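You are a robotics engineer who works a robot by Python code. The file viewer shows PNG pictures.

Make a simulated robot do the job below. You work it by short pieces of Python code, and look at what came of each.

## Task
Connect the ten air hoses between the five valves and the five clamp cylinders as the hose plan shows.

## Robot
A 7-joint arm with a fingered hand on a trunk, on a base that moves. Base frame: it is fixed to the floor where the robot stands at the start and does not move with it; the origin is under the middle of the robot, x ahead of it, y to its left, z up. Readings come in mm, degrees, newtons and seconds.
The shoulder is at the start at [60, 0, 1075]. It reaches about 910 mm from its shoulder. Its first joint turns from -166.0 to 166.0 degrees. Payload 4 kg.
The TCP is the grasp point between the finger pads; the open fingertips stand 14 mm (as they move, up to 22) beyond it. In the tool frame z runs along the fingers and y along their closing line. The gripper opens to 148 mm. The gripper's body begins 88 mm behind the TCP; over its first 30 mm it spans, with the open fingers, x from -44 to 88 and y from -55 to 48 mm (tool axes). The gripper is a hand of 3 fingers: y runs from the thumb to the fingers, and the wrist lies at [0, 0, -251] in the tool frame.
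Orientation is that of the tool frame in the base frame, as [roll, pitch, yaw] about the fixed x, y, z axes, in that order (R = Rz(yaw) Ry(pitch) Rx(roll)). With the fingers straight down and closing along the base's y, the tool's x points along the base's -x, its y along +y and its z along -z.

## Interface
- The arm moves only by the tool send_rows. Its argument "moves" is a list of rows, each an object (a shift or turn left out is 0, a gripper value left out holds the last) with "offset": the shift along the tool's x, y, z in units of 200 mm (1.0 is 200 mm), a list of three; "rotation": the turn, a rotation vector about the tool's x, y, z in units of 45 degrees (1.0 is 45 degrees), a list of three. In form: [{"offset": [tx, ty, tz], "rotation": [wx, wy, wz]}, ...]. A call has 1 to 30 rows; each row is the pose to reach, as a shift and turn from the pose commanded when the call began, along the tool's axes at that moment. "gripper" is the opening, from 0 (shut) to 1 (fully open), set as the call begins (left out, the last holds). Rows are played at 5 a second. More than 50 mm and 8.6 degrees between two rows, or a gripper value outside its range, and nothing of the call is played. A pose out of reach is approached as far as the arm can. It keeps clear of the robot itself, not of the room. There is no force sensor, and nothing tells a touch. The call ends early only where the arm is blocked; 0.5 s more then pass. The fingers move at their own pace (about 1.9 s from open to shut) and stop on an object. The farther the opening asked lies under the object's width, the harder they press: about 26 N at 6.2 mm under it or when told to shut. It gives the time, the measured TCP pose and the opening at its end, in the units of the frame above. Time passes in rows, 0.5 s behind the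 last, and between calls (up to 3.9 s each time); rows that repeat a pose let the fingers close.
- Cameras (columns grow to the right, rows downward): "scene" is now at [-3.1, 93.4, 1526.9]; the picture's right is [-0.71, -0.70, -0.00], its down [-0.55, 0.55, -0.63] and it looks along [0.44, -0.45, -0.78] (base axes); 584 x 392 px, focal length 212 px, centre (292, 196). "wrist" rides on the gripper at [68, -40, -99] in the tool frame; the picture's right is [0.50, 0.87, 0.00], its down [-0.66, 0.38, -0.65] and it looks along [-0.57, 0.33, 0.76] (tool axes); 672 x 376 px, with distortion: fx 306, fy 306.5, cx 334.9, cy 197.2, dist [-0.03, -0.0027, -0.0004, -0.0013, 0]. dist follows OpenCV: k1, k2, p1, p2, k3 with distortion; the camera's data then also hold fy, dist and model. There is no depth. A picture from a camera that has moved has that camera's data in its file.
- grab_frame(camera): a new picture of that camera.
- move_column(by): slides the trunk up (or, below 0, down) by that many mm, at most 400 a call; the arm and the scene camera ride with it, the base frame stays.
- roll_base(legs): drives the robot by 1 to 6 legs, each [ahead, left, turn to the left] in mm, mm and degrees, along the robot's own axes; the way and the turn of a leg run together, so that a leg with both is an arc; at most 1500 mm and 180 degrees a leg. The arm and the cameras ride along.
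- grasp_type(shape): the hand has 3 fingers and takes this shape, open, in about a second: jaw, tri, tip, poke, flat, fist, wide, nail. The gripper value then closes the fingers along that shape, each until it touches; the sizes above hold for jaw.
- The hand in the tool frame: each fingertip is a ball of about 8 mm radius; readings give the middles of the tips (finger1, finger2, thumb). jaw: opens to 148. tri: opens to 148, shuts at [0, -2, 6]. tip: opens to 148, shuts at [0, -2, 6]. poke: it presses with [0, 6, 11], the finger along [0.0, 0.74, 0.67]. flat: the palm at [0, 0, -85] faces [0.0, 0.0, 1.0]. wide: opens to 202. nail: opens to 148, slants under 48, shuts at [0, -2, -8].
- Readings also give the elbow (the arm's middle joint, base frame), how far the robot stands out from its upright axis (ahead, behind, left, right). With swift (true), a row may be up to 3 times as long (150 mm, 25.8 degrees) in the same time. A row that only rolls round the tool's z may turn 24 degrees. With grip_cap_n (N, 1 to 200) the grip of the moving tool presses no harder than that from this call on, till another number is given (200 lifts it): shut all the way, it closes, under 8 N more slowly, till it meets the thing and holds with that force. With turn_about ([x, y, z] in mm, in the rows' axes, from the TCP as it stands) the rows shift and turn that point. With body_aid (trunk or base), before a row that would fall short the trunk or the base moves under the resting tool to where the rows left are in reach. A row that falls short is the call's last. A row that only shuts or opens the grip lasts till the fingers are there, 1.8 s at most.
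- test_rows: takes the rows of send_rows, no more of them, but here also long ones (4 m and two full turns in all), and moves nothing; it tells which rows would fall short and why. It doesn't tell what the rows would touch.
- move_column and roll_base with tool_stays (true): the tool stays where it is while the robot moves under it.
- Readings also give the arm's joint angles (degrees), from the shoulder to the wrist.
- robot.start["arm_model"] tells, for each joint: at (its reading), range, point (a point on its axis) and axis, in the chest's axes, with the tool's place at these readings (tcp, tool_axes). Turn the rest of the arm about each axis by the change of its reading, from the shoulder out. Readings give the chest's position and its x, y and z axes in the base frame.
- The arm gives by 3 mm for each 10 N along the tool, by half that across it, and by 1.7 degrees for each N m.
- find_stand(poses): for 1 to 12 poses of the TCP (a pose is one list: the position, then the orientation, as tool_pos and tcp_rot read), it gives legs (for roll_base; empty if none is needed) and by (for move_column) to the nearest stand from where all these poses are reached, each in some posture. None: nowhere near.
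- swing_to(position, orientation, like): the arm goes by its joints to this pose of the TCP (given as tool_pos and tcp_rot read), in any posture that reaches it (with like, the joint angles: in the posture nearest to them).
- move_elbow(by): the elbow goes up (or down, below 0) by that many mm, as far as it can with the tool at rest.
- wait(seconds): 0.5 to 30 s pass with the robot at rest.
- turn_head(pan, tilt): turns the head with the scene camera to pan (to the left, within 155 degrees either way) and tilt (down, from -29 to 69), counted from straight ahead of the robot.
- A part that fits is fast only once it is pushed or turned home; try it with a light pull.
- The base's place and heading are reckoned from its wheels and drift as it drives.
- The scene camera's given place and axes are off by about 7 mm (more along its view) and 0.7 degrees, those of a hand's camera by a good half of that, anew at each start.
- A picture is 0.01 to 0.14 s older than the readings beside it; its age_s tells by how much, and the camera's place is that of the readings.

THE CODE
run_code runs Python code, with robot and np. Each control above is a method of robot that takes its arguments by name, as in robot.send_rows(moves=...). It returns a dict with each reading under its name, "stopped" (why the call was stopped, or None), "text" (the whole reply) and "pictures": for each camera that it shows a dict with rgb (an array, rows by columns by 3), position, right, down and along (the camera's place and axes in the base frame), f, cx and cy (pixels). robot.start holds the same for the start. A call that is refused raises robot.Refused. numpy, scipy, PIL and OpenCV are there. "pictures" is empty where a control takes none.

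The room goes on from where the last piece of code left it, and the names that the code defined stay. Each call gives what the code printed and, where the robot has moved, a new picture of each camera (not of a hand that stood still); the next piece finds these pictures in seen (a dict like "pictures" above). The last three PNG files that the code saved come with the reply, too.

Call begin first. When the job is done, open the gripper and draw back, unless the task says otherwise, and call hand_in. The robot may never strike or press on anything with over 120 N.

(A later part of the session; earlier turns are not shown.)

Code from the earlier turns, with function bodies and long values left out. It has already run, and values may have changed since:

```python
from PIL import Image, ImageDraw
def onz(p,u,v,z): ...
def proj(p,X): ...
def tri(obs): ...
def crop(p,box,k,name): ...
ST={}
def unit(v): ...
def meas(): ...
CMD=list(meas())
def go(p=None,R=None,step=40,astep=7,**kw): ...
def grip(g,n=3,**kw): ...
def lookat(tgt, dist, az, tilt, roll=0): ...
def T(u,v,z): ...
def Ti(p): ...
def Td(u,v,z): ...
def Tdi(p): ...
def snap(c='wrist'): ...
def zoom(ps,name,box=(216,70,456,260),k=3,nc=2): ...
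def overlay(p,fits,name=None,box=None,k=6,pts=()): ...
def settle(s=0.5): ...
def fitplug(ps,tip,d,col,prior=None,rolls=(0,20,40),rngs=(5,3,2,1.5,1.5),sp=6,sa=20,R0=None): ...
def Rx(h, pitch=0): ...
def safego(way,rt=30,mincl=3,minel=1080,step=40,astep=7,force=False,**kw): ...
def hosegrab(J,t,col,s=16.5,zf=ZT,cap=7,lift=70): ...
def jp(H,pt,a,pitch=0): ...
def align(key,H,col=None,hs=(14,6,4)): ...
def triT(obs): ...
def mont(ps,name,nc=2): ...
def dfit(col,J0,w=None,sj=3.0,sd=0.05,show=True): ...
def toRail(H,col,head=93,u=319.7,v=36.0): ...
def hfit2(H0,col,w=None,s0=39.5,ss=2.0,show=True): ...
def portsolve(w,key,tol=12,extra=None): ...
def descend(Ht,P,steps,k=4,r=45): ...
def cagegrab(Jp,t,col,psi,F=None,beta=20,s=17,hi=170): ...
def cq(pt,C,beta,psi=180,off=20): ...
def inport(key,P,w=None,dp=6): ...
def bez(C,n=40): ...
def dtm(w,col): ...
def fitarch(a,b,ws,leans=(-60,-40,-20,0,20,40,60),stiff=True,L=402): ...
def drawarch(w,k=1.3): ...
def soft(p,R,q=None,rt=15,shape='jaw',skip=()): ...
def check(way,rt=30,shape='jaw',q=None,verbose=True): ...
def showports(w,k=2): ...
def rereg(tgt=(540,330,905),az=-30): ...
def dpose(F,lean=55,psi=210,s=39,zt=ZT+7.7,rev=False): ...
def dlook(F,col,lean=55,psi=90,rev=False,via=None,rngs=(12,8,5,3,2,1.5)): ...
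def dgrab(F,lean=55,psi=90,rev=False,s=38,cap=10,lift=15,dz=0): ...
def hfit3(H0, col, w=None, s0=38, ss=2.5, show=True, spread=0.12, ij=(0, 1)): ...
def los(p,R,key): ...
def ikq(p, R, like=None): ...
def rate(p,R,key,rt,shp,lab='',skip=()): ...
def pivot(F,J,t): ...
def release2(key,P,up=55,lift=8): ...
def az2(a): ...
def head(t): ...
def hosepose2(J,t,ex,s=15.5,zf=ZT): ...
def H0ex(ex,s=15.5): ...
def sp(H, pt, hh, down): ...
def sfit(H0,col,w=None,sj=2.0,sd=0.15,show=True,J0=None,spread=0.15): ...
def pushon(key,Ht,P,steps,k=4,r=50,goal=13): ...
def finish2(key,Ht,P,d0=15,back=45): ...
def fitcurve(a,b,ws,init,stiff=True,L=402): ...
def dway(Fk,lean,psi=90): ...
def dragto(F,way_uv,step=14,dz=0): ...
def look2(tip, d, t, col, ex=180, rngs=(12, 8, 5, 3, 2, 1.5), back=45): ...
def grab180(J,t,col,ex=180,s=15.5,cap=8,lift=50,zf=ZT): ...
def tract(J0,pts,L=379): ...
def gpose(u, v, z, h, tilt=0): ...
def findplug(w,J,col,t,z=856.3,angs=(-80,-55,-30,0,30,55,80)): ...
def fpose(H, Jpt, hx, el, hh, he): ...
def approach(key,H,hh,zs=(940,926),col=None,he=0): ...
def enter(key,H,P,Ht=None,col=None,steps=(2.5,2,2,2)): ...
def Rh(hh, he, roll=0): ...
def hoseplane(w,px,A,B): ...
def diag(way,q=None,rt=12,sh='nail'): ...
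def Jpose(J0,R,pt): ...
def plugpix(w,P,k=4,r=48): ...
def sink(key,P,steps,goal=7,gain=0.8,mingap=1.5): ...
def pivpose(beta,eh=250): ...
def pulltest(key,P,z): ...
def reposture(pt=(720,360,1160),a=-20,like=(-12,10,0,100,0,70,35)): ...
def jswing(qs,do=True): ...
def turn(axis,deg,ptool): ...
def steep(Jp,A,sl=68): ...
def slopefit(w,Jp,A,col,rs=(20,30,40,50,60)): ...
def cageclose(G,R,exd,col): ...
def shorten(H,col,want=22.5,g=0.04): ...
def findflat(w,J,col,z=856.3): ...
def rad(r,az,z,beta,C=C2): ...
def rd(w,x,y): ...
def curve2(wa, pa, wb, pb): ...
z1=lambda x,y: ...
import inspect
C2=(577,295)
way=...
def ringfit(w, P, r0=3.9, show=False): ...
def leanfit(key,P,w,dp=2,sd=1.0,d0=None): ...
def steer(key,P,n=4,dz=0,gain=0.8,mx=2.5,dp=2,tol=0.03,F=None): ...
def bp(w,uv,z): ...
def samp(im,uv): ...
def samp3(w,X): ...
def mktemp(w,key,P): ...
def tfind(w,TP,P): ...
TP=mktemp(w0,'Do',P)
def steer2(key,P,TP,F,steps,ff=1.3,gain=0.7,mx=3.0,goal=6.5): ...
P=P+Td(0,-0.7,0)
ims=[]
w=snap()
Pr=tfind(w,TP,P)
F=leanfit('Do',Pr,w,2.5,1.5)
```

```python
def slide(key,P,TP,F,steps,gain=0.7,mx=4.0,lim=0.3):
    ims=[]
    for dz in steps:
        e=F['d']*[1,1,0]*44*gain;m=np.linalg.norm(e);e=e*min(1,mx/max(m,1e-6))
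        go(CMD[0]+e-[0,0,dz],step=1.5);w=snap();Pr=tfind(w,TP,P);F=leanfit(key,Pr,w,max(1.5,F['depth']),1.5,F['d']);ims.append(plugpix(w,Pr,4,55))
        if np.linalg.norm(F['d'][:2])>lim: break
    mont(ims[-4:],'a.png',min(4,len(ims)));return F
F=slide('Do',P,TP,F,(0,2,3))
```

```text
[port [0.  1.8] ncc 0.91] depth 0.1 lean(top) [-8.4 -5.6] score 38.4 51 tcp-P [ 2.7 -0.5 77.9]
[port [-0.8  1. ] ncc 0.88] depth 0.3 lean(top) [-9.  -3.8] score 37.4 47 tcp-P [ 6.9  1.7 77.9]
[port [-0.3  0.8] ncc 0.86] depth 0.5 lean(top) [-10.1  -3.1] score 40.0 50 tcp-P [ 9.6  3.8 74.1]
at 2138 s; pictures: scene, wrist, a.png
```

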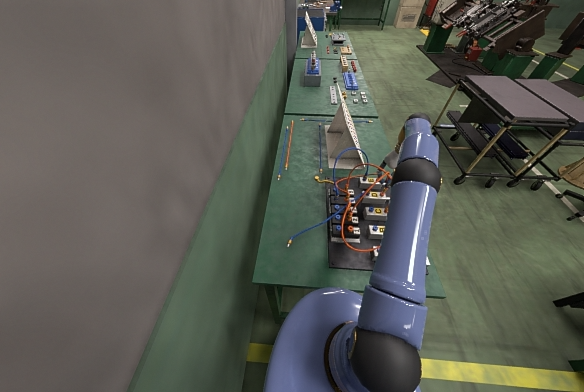

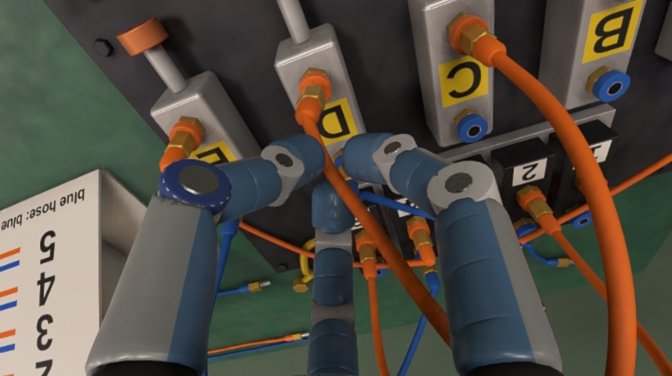

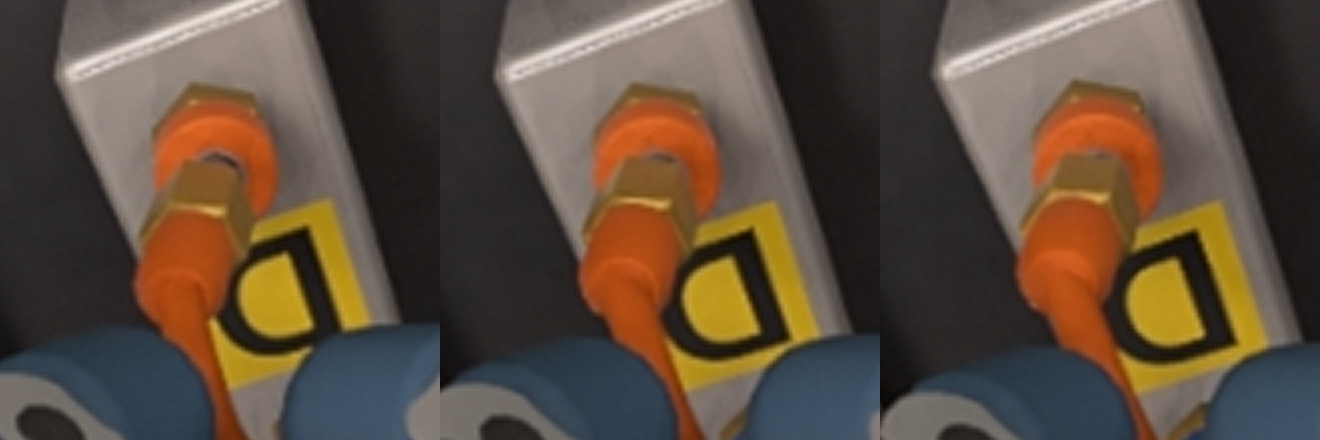

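```python
go(P+Td(3,0,79.5),step=1.5);w1=snap();print(grip(0,n=4,grip_cap_n=10));w2=snap()
go(CMD[0]+Td(-3,3,12),step=3);go(*way[5],step=8);settle(1.5);H=dfit('o',np.array([-1.,0,38]),sj=4);zoom([w1,w2,H['w']],'a.png',(250,50,430,250),2.6,3)
def pullpose(C,az,el,dist,beta):
    a=np.radians(az);e=np.radians(el);return cq((C[0]+dist*np.cos(e)*np.cos(a),C[1]+dist*np.cos(e)*np.sin(a),945+dist*np.sin(e)),C,beta,90,0)
for az in (180,165,150):
    print(az);diag([way[4],pullpose(C2,az,35,250,-15),pullpose(C2,az,40,290,-45),pullpose(C2,az,43,325,-75),pullpose(C2,az,45,350,-100),pullpose(C2,az,45,385,-100)],rt=12,sh='jaw')
```

```text
(0.1, [[8.6, 5.3, 8.2], [-9.1, 3.2, 8.4], [0.3, -9.6, 8.4]])
dangle tip [ 3.  -0.2 83.9] J [ 3.4  5.4 38.2] off [-1.3 -1.4] score 49.4 61 sd [0.4 0.3 1.1]
180
[ 371.  255. 1078.] wr [ 350.  251. 1328.] [20, 42, -14, 66, 13, 77, -136] err 0 (120.6, 'Co', 12) [(46, 'Co5o', 14), (176, 'Dbtail', 12)]
[ 374.  295. 1094.] wr [ 439.  295. 1337.] [3, 28, -25, 89, -3, 59, -114] err 0 (139.4, 'Co', 12) [(59, 'Co5o', 19), (167, 'Ao3o', 1)]
[ 359.  295. 1136.] wr [ 537.  295. 1313.] [-20, 29, -40, 98, -33, 52, -85] err 0 (182.3, 'Co', 12) [(76, 'Co5o', 19), (190, 'Ao3o', 7)]
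[ 345.  295. 1168.] wr [ 588.  295. 1233.] [-36, 42, -54, 104, -57, 52, -58] err 0 (178.5, 'wall', 47) [(85, 'Co5o', 22), (200, 'Ao3o', 7)]
[ 335.  295. 1191.] wr [ 583.  295. 1148.] [-39, 61, -61, 105, -67, 56, -40] err 0 (130.8, 'wall', 47) [(64, 'Co5o', 36), (157, 'Eb4b', 39)]
[ 311.  295. 1216.] wr [ 558.  295. 1173.] [-37, 59, -64, 105, -70, 53, -41] err 0 (144.3, 'wall', 47) [(83, 'Co5o', 36), (181, 'Eb4b', 39)]
165
[ 371.  255. 1078.] wr [ 350.  251. 1328.] [20, 42, -14, 66, 13, 77, -136] err 0 (120.6, 'Co', 12) [(46, 'Co5o', 14), (176, 'Dbtail', 12)]
[ 381.  348. 1094.] wr [ 443.  331. 1337.] [0, 23, -29, 98, -5, 59, -99] err 0 (146.2, 'Ao', 0) [(88, 'Co5o', 19), (136, 'Ao3o', 0)]
[ 367.  351. 1136.] wr [ 538.  305. 1313.] [-20, 27, -38, 100, -33, 62, -74] err 0 (185.4, 'Ao', 0) [(102, 'Co5o', 19), (172, 'Ao3o', 5)]
[ 353.  355. 1168.] wr [ 587.  292. 1233.] [-31, 39, -47, 103, -52, 68, -56] err 0 (199.9, 'Ao', 7) [(107, 'Co5o', 36), (182, 'Ao3o', 7)]
[ 344.  358. 1191.] wr [ 582.  294. 1148.] [-34, 54, -52, 105, -63, 74, -44] err 0 (152.3, '2o', 39) [(86, 'Co5o', 36), (156, 'Eb4b', 39)]
[ 320.  364. 1216.] wr [ 559.  300. 1173.] [-32, 51, -55, 106, -66, 71, -45] err 0 (173.2, 'wall', 47) [(103, 'Co5o', 39), (184, 'Ao3o', 39)]
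150
[ 371.  255. 1078.] wr [ 350.  251. 1328.] [20, 42, -14, 66, 13, 77, -136] err 0 (120.6, 'Co', 12) [(46, 'Co5o', 14), (176, 'Dbtail', 12)]
[ 401.  397. 1094.] wr [ 457.  364. 1337.] [-4, 17, -32, 106, -7, 60, -83] err 0 (132.0, 'Ao', 0) [(115, 'Ao3o', 0), (121, 'Co5o', 19)]
[ 388.  404. 1136.] wr [ 542.  315. 1313.] [-19, 24, -36, 103, -31, 72, -63] err 0 (172.6, 'Ao', 0) [(133, 'Co5o', 19), (157, 'Ao3o', 0)]
[ 376.  411. 1168.] wr [ 586.  290. 1233.] [-27, 37, -41, 103, -47, 83, -52] err 0 (197.1, 'Ao', 7) [(127, 'Co5o', 36), (175, 'Ao3o', 7)]
[ 368.  416. 1191.] wr [ 582.  292. 1148.] [-29, 50, -45, 105, -57, 89, -45] err 0 (152.3, '2o', 39) [(98, 'Co5o', 39), (155, 'Eb4b', 39)]
[ 346.  428. 1216.] wr [ 560.  305. 1173.] [-28, 46, -47, 107, -60, 87, -46] err 0 (177.2, '2o', 39) [(107, 'Co5o', 39), (179, 'Ao3o', 36)]
at 2147 s; pictures: scene, wrist, a.png
```

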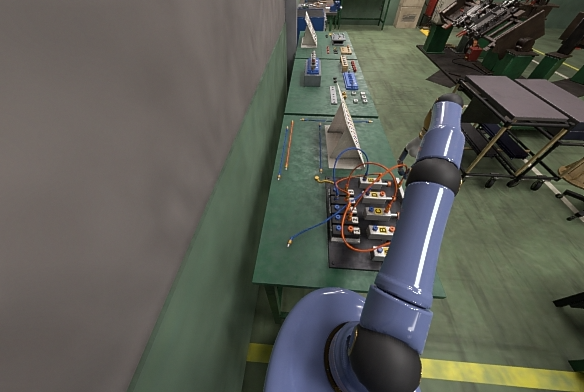

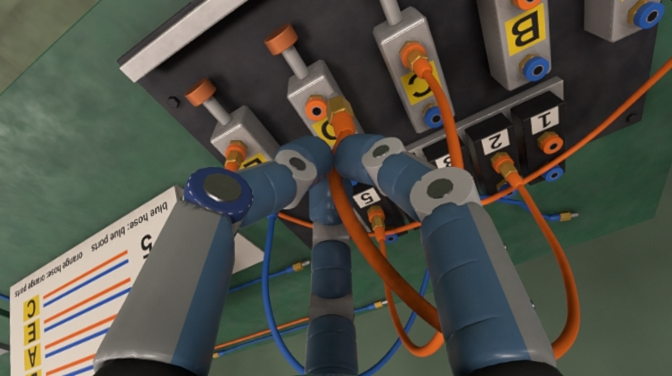

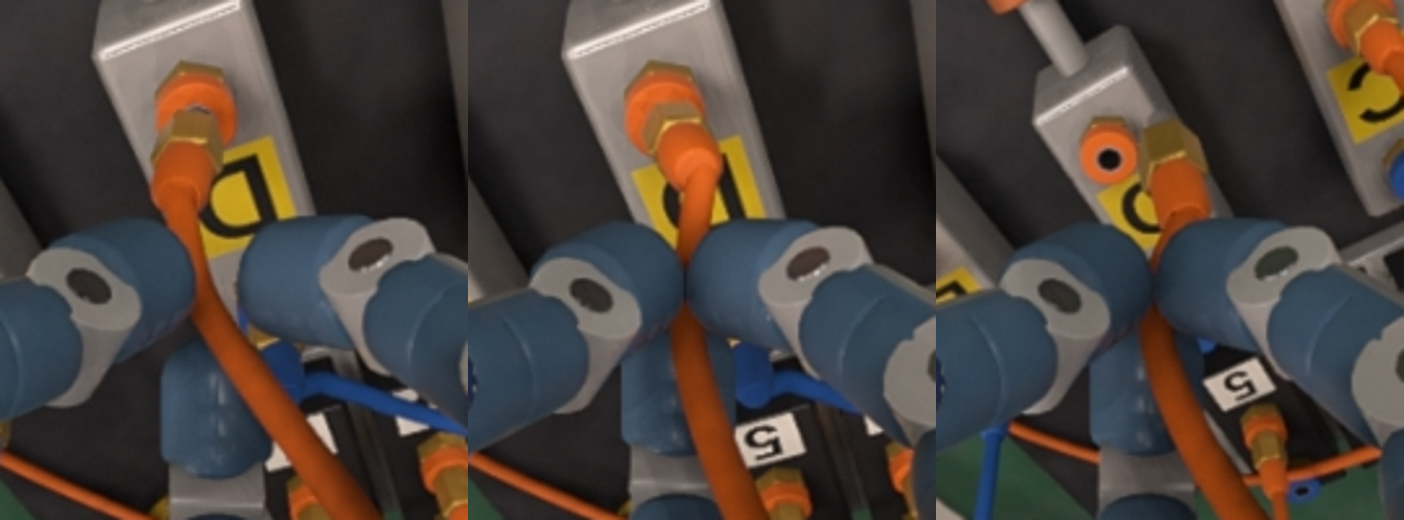

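```python
az=160;ims=[]
safego([way[4],pullpose(C2,az,35,250,-15)],12,step=14,astep=5,minel=1000)
for p in (pullpose(C2,az,40,290,-45),pullpose(C2,az,43,320,-72),pullpose(C2,az,46,335,-95)):
    safego([p],12,step=10,astep=4,minel=1000);settle(0.5);w=snap();ims+=[w,snap('scene')];print(ST['finger_gap'],Tdi(meas()[0]-CMD[0]))
mont(ims,'a.png',2)
```

```text
err 0 marg 28(q7) q [-1, 21, -30, 100, -5, 59, -94] clear (111.5, 'Co', 0) at 0/12 soft - elb 1327
err 0 marg 46(q4) q [-20, 26, -38, 101, -32, 65, -71] clear (146.0, 'Ao', 0) at 0/6 soft - elb 1448
0.1 [-2.1 -0.2 -2.3]
err 0 marg 43(q6) q [-31, 38, -47, 103, -47, 72, -57] clear (184.6, 'Ao', 0) at 0/6 soft - elb 1408
0.1 [-1.1  0.4 -2.3]
err 0 marg 37(q6) q [-34, 51, -50, 104, -57, 78, -48] clear (164.2, 'wall', 47) at 4/5 soft - elb 1351
0.1 [-1.5 -0.1 -2.7]
at 2159 s; pictures: scene, wrist, a.png
```

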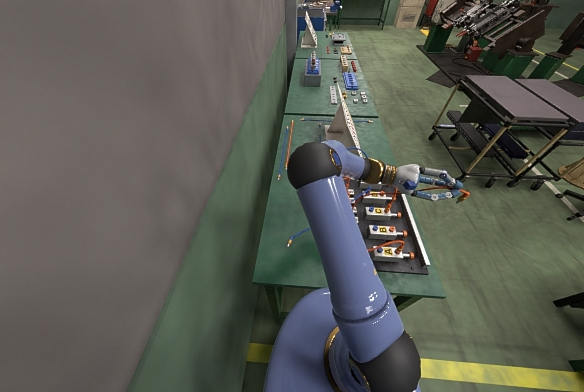

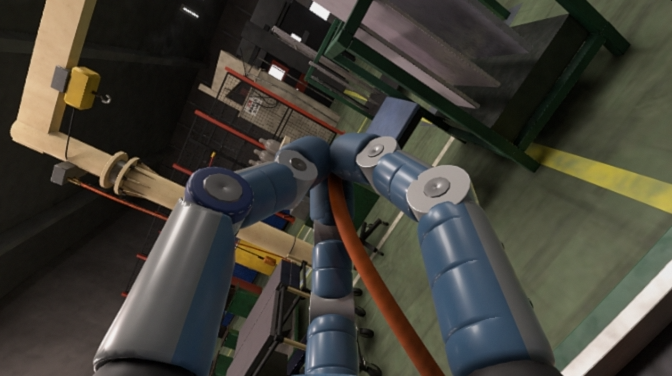

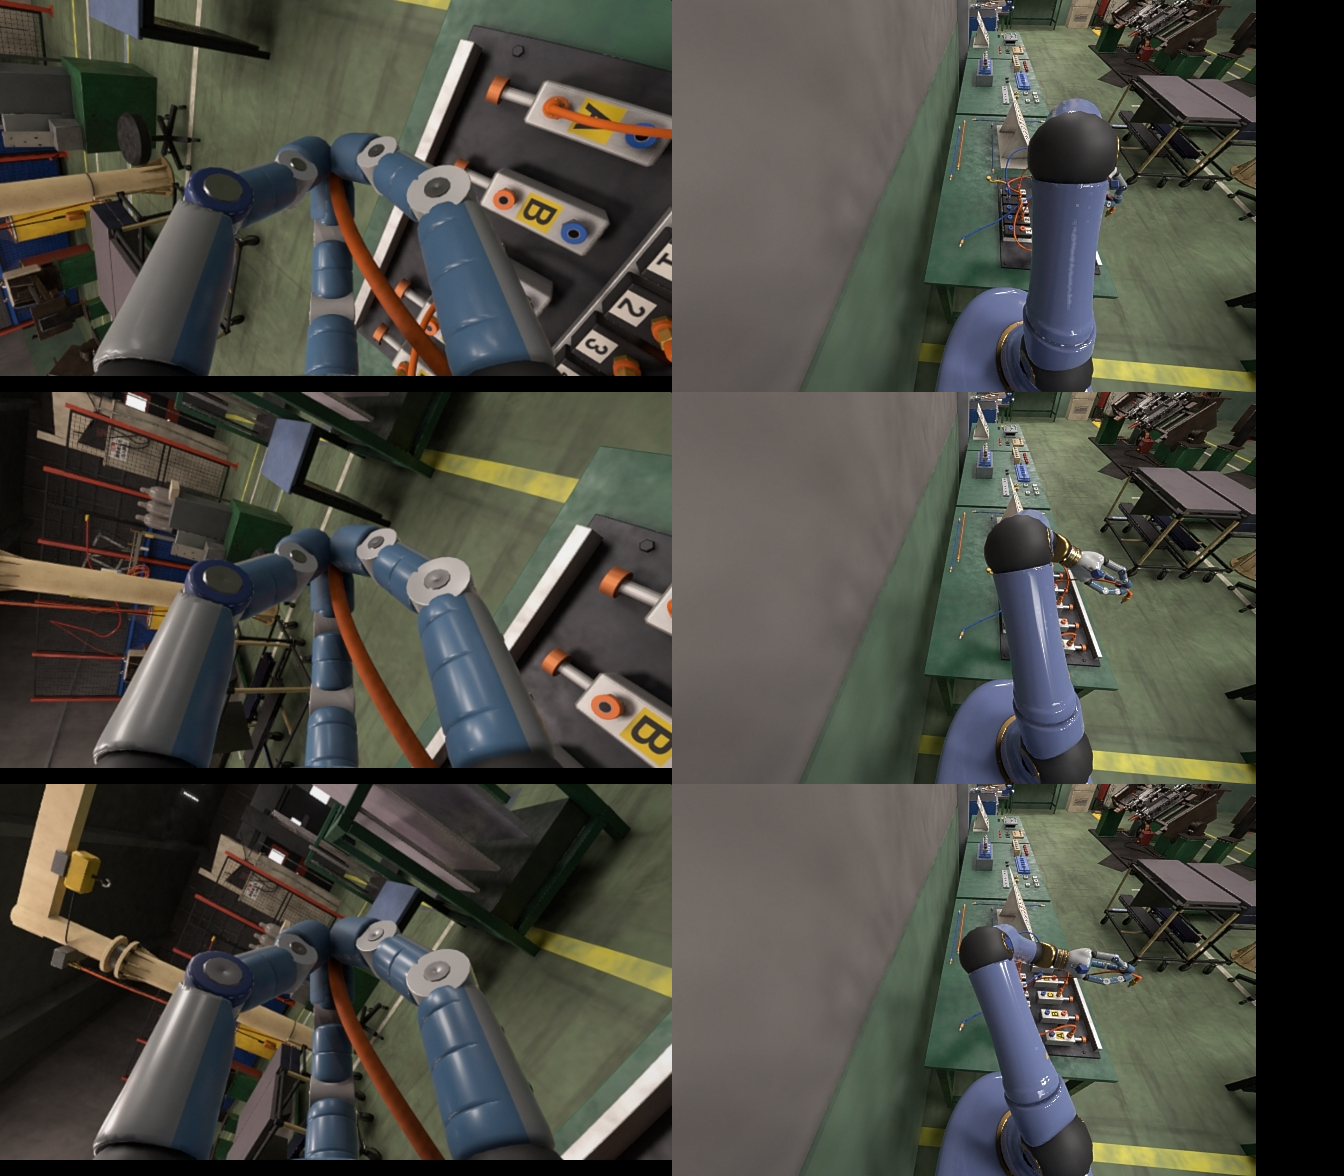

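```python
def pullview(C=C2):
    w=snap();s=snap('scene');c=meas()[0]+meas()[1]@[0,0,7];A=T(C[0],C[1],965)
    im=Image.fromarray(w['rgb']).crop((250,80,520,376)).resize((405,444),Image.BICUBIC);dr=ImageDraw.Draw(im)
    for x,y in proj(w,np.array([c+unit(A-c)*k for k in (0,15,30,45,60,75)])): dr.ellipse([(x-250)*1.5-2,(y-80)*1.5-2,(x-250)*1.5+2,(y-80)*1.5+2],fill=(0,255,255))
    u=proj(s,c[None])[0];k=8;r=27
    i2=Image.fromarray(s['rgb']).transform((2*r*k,2*r*k),Image.AFFINE,(1/k,0,u[0]-r+.5-6,0,1/k,u[1]-r+.5+6),Image.BICUBIC)
    print('dist %.1f'%np.linalg.norm(c-T(C[0],C[1],945)),'lag',Tdi(meas()[0]-CMD[0]),'gap',ST['finger_gap'],ST['fingertips']);return [np.array(im),np.array(i2)]
ims=pullview()
for dd in (345,352):
    go(*pullpose(C2,az,48,dd,-103),step=3,astep=2);settle(0.5);ims+=pullview()
mont(ims[0::2]+ims[1::2],'a.png',3);crop(snap('scene'),(320,140,500,280),5,'b.png')
```

```text
dist 334.8 lag [-1.5 -0.1 -2.7] gap 0.1 [[7.7, 1.9, 7.1], [-9.2, 4.0, 8.3], [-0.1, -9.0, 7.8]]
dist 345.9 lag [-0.7  0.5 -0.7] gap 0.1 [[7.7, 1.9, 7.1], [-9.2, 4.0, 8.3], [-0.1, -9.0, 7.8]]
dist 352.1 lag [-1.3 -0.2 -2. ] gap 0.1 [[7.7, 1.9, 7.1], [-9.2, 4.0, 8.3], [-0.1, -9.0, 7.8]]
at 2167 s; pictures: scene, wrist, a.png, b.png
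```

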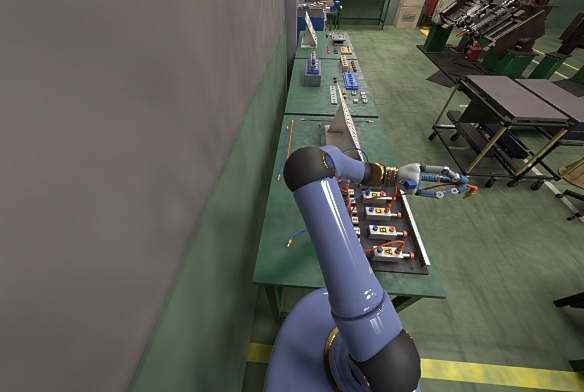

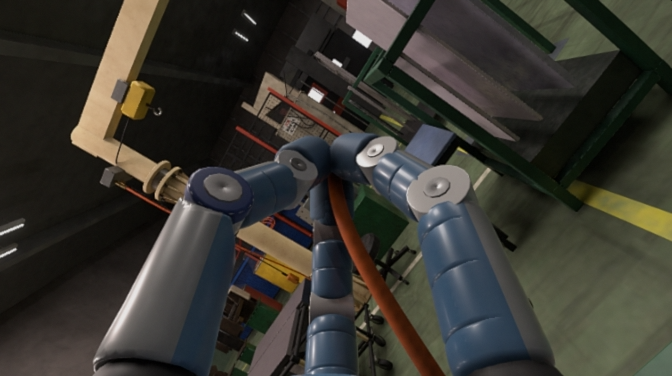

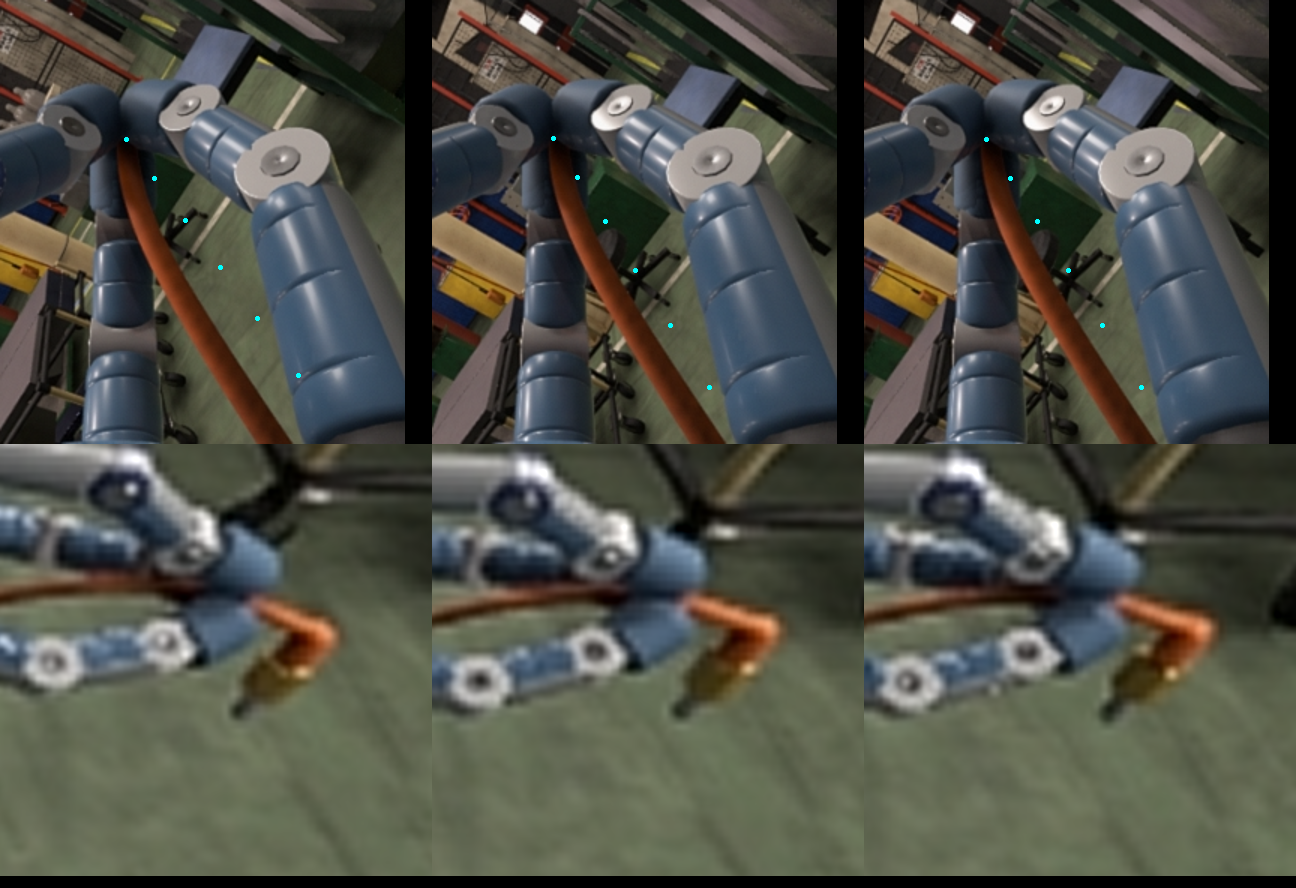

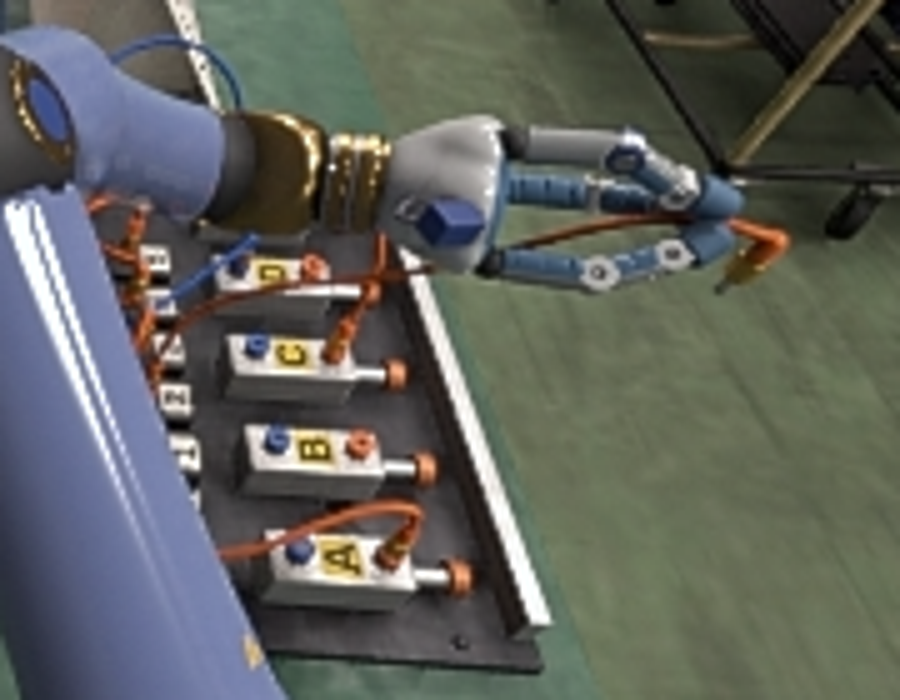

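```python
print(grip(0.055,n=3));ims=pullview()
for dd in (357,362,367):
    go(*pullpose(C2,az,48,dd,-103),step=2,astep=2);settle(0.5);ims+=pullview()
mont(ims[0::2]+ims[1::2],'a.png',4);crop(snap('scene'),(320,140,500,280),5,'b.png')
```

```text
(9.1, [[9.6, 6.1, 6.0], [-11.0, 6.2, 5.6], [-0.2, -12.4, 5.9]])
dist 352.0 lag [-1.2 -0.2 -2. ] gap 9.1 [[9.6, 6.1, 6.0], [-11.0, 6.2, 5.6], [-0.2, -12.4, 5.9]]
dist 356.6 lag [-0.5 -0.  -2.1] gap 9.0 [[9.6, 6.1, 6.0], [-11.0, 6.2, 5.6], [-0.2, -12.4, 5.9]]
dist 362.5 lag [-0.5  0.7 -1.1] gap 9.0 [[9.6, 6.1, 6.0], [-11.0, 6.2, 5.6], [-0.2, -12.4, 5.9]]
dist 367.5 lag [-0.7  1.7 -1.5] gap 9.0 [[9.6, 6.1, 6.0], [-11.0, 6.2, 5.6], [-0.2, -12.4, 5.9]]
at 2175 s; pictures: scene, wrist, a.png, b.png
```

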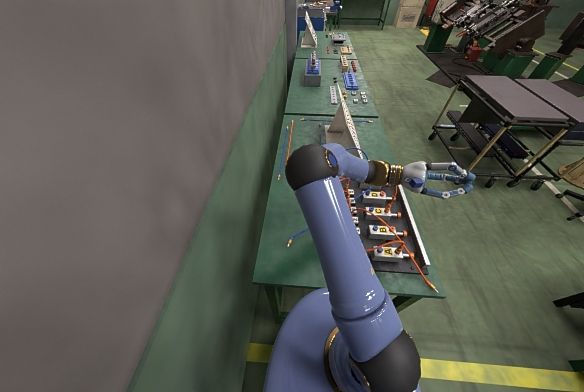

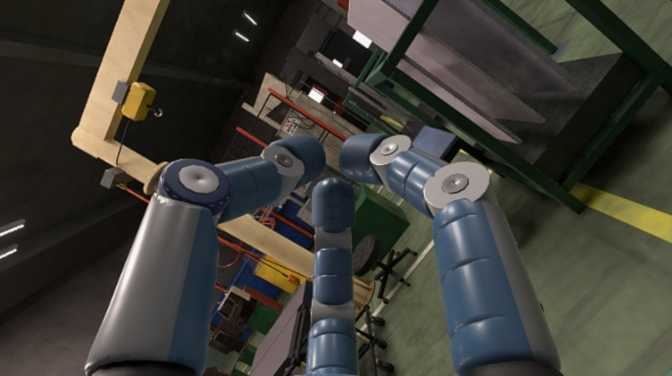

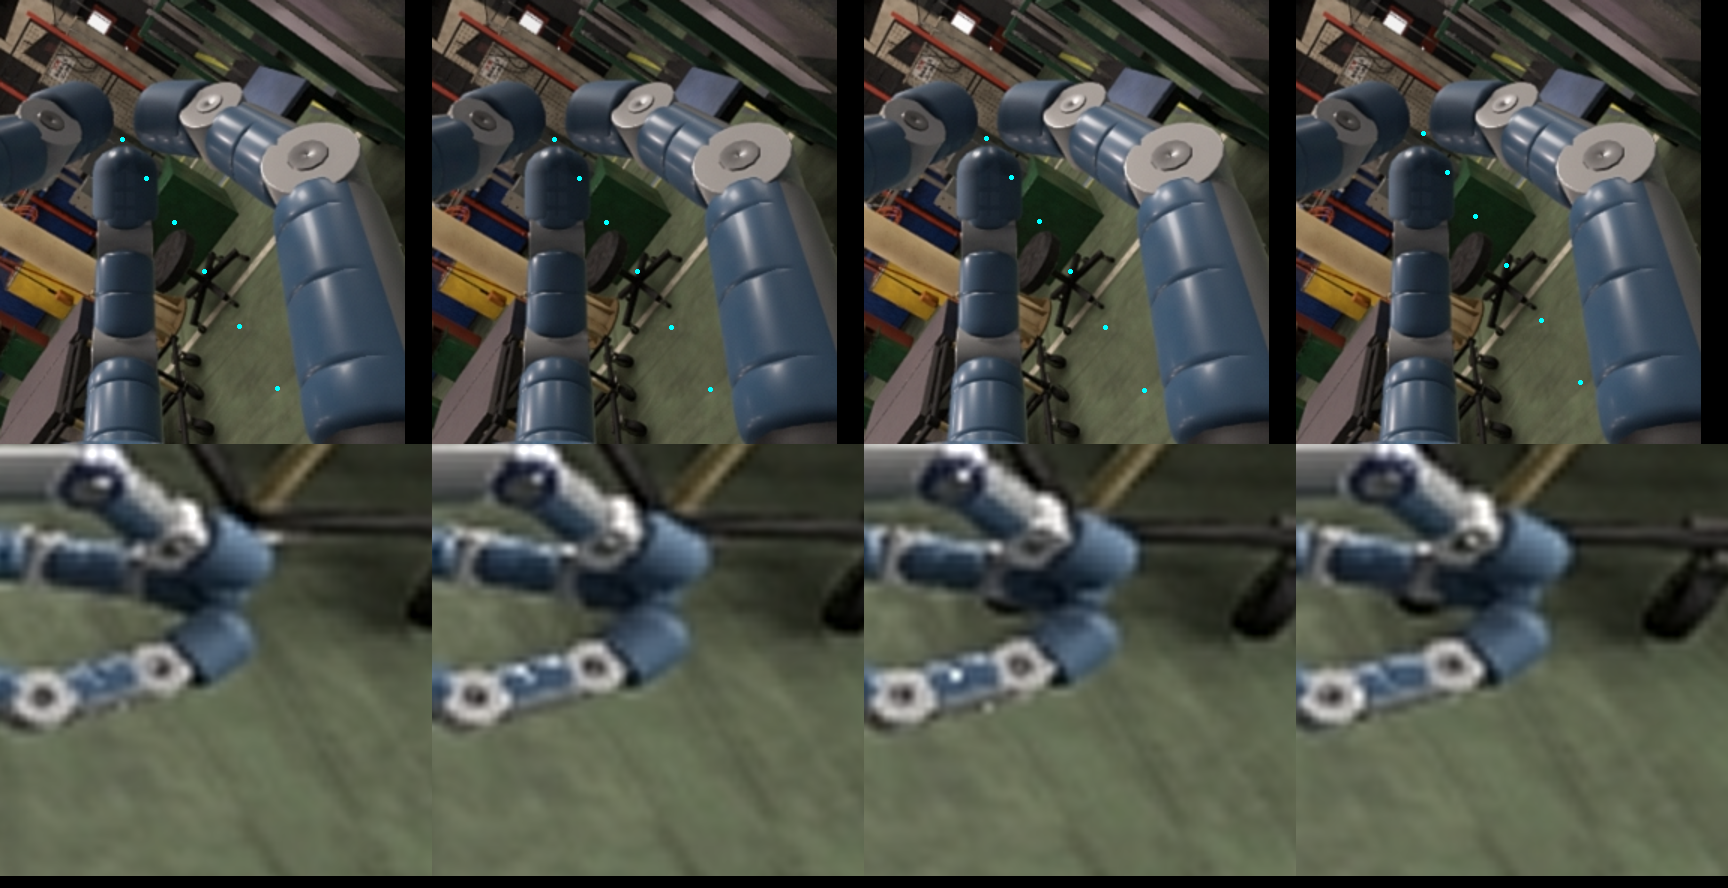

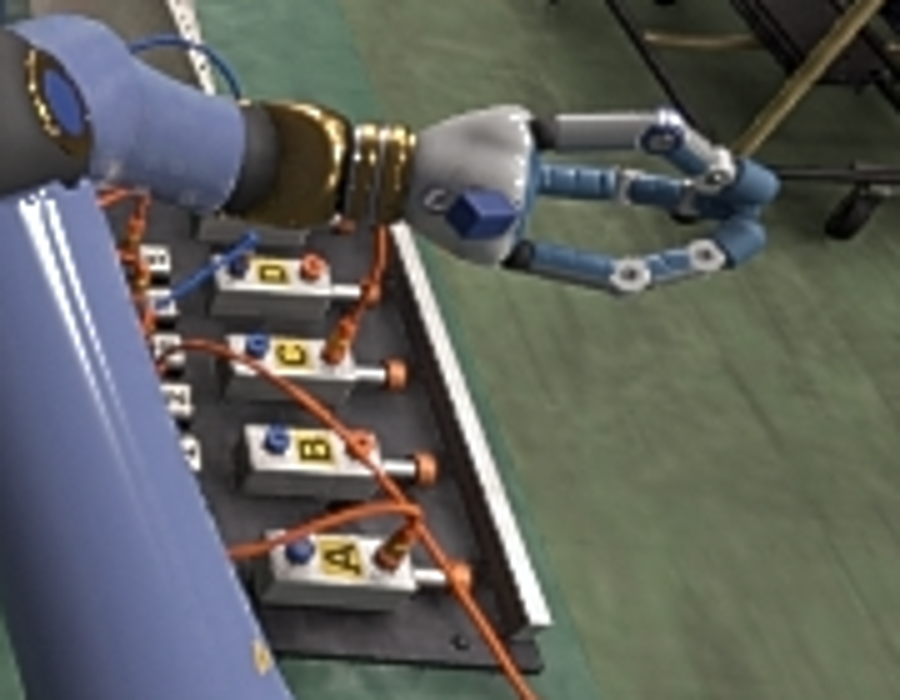

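```python
crop(snap('scene'),(340,190,470,320),7,'b.png')
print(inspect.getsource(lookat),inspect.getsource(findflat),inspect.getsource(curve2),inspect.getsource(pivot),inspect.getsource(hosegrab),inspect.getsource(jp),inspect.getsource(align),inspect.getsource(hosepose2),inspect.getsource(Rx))
safego([pullpose(C2,az,48,340,-70),pullpose(C2,150,42,300,-35),pullpose(C2,140,32,290,0)],15,step=20,astep=6,minel=1000);settle(0.5)
```

```text
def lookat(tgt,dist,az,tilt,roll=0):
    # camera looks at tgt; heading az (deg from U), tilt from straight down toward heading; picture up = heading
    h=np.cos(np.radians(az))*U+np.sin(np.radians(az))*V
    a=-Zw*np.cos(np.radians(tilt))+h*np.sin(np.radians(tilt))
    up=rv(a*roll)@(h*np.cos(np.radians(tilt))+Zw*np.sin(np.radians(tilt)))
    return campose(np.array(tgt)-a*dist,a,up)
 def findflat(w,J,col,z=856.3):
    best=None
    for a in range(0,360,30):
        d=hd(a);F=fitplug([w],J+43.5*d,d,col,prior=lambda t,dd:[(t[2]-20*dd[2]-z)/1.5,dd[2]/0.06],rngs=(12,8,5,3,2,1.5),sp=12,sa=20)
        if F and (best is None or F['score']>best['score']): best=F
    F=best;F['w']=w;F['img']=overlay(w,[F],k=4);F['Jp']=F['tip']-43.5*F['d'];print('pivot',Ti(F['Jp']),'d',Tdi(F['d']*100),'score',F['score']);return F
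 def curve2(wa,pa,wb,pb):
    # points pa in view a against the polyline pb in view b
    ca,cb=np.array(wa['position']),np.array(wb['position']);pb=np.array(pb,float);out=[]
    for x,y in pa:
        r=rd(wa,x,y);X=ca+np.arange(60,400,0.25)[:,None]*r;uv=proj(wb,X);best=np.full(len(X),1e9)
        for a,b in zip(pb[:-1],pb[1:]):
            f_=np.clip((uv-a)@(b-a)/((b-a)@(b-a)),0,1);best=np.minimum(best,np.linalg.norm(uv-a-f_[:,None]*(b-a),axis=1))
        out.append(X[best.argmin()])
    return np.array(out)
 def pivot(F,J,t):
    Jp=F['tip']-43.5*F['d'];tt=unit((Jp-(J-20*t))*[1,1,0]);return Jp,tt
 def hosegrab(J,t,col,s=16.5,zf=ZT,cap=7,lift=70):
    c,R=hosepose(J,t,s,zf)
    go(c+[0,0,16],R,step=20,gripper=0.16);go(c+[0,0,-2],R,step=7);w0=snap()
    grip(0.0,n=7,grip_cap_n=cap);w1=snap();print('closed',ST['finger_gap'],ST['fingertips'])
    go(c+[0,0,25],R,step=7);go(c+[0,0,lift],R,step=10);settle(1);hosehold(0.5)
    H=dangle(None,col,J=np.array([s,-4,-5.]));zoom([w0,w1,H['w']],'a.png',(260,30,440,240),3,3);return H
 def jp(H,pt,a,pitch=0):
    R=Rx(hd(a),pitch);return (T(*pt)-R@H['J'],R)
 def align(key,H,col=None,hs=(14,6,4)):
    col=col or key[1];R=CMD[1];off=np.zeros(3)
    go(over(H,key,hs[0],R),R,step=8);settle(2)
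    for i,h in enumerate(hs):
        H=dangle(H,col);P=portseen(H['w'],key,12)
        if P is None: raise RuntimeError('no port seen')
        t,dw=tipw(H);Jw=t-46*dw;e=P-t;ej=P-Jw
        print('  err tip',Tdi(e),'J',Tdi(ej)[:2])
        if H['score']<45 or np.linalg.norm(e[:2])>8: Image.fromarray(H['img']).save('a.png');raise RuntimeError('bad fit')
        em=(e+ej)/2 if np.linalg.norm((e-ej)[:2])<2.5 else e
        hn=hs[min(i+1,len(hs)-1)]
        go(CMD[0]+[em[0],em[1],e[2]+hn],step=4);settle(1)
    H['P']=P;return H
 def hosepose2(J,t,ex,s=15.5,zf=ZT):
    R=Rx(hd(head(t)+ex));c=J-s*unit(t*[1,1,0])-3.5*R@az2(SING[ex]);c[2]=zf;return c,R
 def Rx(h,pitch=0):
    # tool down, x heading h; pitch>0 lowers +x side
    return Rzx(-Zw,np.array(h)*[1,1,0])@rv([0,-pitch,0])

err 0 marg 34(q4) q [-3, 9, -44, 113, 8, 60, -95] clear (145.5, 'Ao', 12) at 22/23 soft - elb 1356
at 2180 s; pictures: scene, wrist, b.png
```

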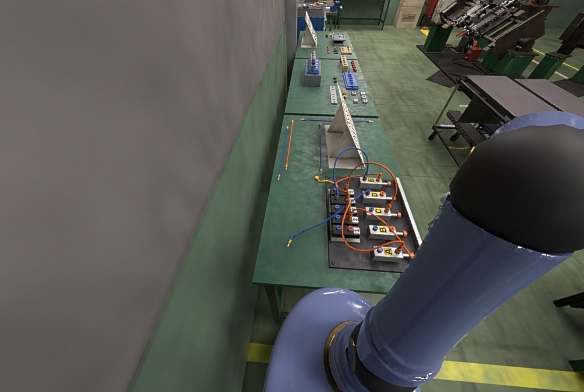

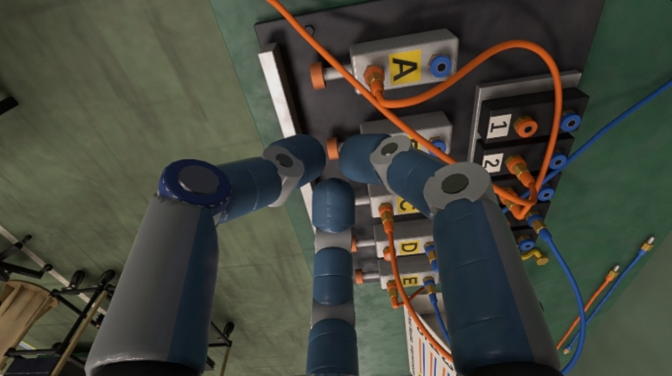

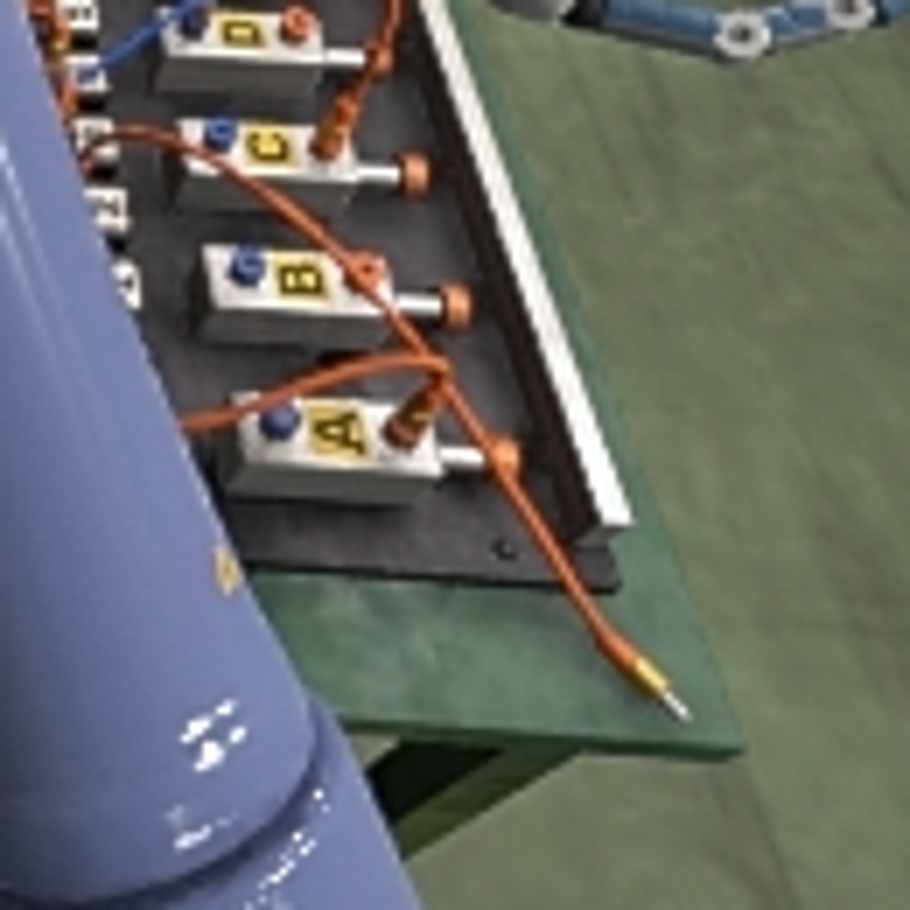

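```python
s=snap('scene');print(Ti(onz(s,433,287,856)),Ti(onz(s,433,287,920)))
grip(0.6,n=3)
def trypath(way,rt=55,sh='jaw'): diag(way,rt=rt,sh=sh)
for a in (200,170,140,110):
    print(a);trypath([lookat(T(320,505,880),230,a-70,12)])
```

```text
[314.2 522.  855.1] [353.3 544.7 919.1]
200
[329. 493. 980.] wr [ 456.  339. 1132.] [-8, 47, -38, 109, -24, 58, -108] err 0 (28.5, 'Ao', 21) [(35, 'Ao3o', 21), (80, 'Co5o', 39)]
170
[322. 491. 980.] wr [ 355.  293. 1132.] [5, 57, -37, 87, -7, 82, -106] err 0 (31.6, 'rail', 12) [(73, 'Ao3o', 19), (74, 'Co5o', 39)]
140
[314. 492. 980.] wr [ 245.  304. 1132.] [19, 64, -38, 70, 8, 101, -96] err 0 (32.5, 'rail', 12) [(90, 'Ao3o', 3), (154, 'Co5o', 52)]
110
[308. 496. 980.] wr [ 154.  369. 1132.] [31, 68, -39, 63, 23, 112, -80] err 0 (42.4, 'rail', 12) [(86, 'Ao3o', 0), (210, 'Co5o', 7)]
at 2181 s; pictures: scene, wrist
```

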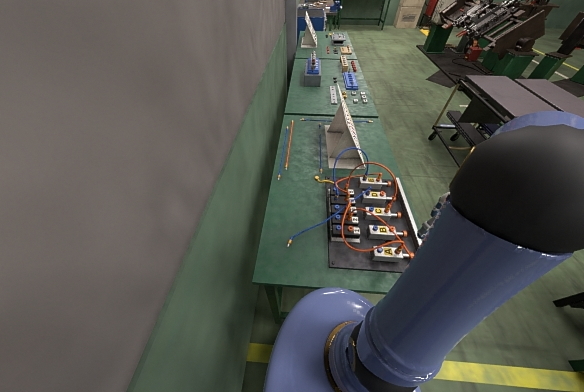

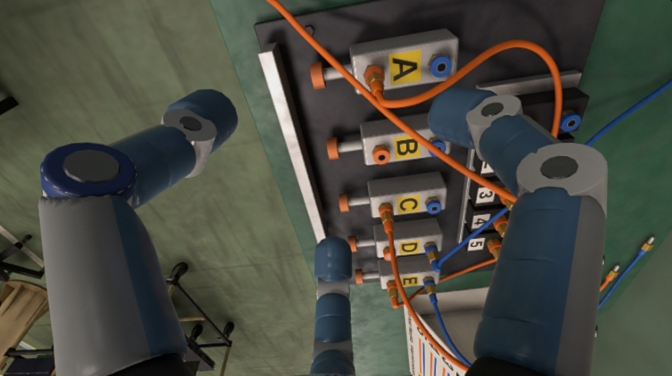

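```python
R=CMD[1].copy()
safego([(T(350,560,1110),R),(T(350,585,1050),R)],55,step=20,minel=1000);settle(0.5);wa=snap()
safego([(T(270,560,1050),R)],55,step=20,minel=1000);settle(0.5);wb=snap();mont([wa,wb],'a.png',2)
```

```text
err 0 marg 17(q4) q [8, 4, -52, 130, 4, 48, -112] clear (148.2, 'Ao', 12) at 7/8 soft - elb 1487
err 0 marg 21(q4) q [20, 20, -48, 114, 19, 54, -128] clear (154.3, 'rail', 12) at 1/4 soft - elb 1464
at 2186 s; pictures: scene, wrist, a.png
```

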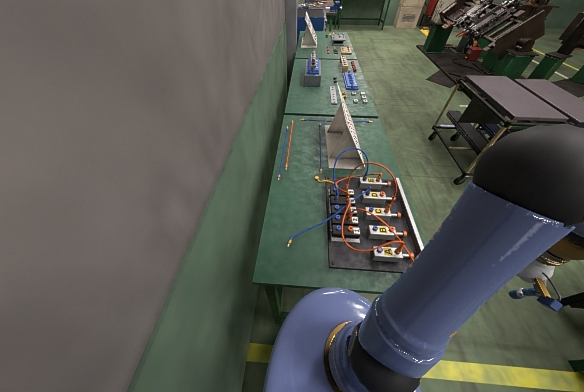

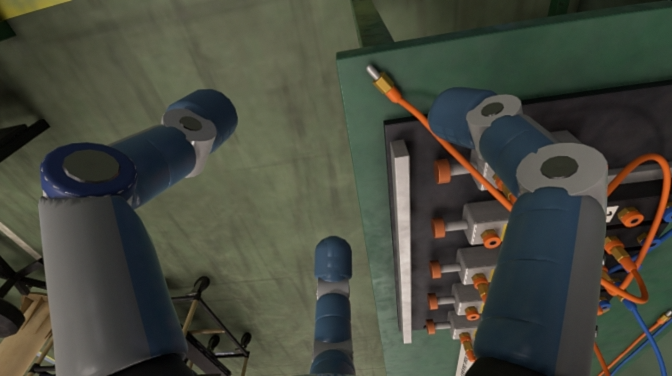

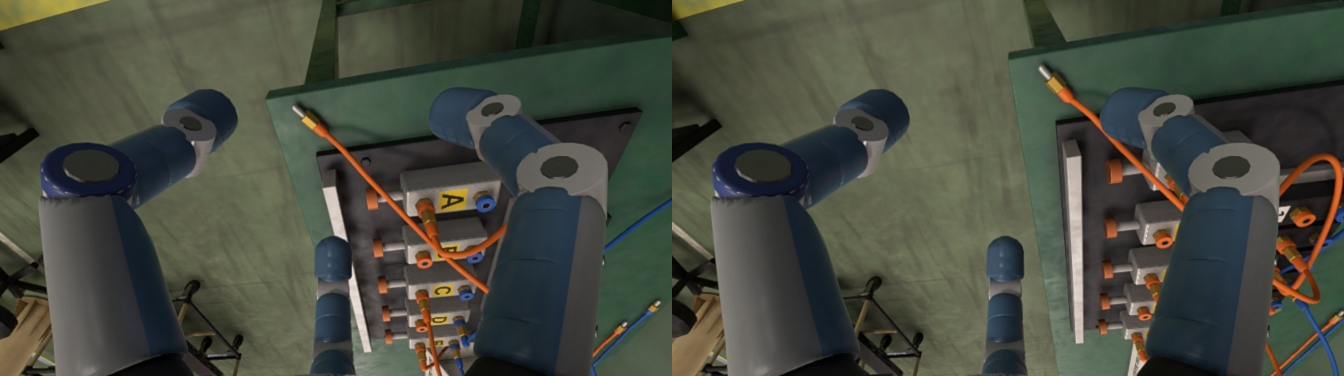

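```python
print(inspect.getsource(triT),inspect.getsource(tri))
mont([np.array(Image.fromarray(wa['rgb']).crop((280,90,460,270)).resize((720,720),Image.BICUBIC)),np.array(Image.fromarray(wb['rgb']).crop((350,50,530,230)).resize((720,720),Image.BICUBIC))],'a.png',2)
tp0=tri([wa,wb],[(295,107),(369,67)]) if False else None
def tri2(a,pa,b,pb):
    ca,cb=np.array(a['position']),np.array(b['position']);ra,rb=rd(a,*pa),rd(b,*pb);s_=np.linalg.lstsq(np.c_[ra,-rb],cb-ca,rcond=None)[0];A,B=ca+s_[0]*ra,cb+s_[1]*rb;return (A+B)/2,np.linalg.norm(A-B)
t0,e0=tri2(wa,(295,107),wb,(369,67));j0,e1=tri2(wa,(326,135),wb,(399,100));print(Ti(t0),e0,Ti(j0),e1)
F=fitplug([wa,wb],t0,unit(t0-j0),'o',rngs=(6,4,3,2,1.5),sp=15,sa=30);print(Ti(F['tip']),Tdi(F['d']*100),F['score'],Ti(F['tip']-43.5*F['d']))
mont([overlay(wa,[F],k=5),overlay(wb,[F],k=5)],'b.png',2)
```

```text
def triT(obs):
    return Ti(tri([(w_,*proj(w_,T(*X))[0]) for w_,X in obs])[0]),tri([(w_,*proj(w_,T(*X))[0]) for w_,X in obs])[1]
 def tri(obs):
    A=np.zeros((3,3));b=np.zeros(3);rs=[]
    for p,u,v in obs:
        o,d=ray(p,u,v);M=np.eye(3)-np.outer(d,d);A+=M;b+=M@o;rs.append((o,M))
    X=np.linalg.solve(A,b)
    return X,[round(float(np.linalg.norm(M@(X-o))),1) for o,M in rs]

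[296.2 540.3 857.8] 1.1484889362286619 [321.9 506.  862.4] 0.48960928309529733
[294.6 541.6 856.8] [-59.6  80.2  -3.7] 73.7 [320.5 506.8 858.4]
at 2186 s; pictures: a.png, b.png
```

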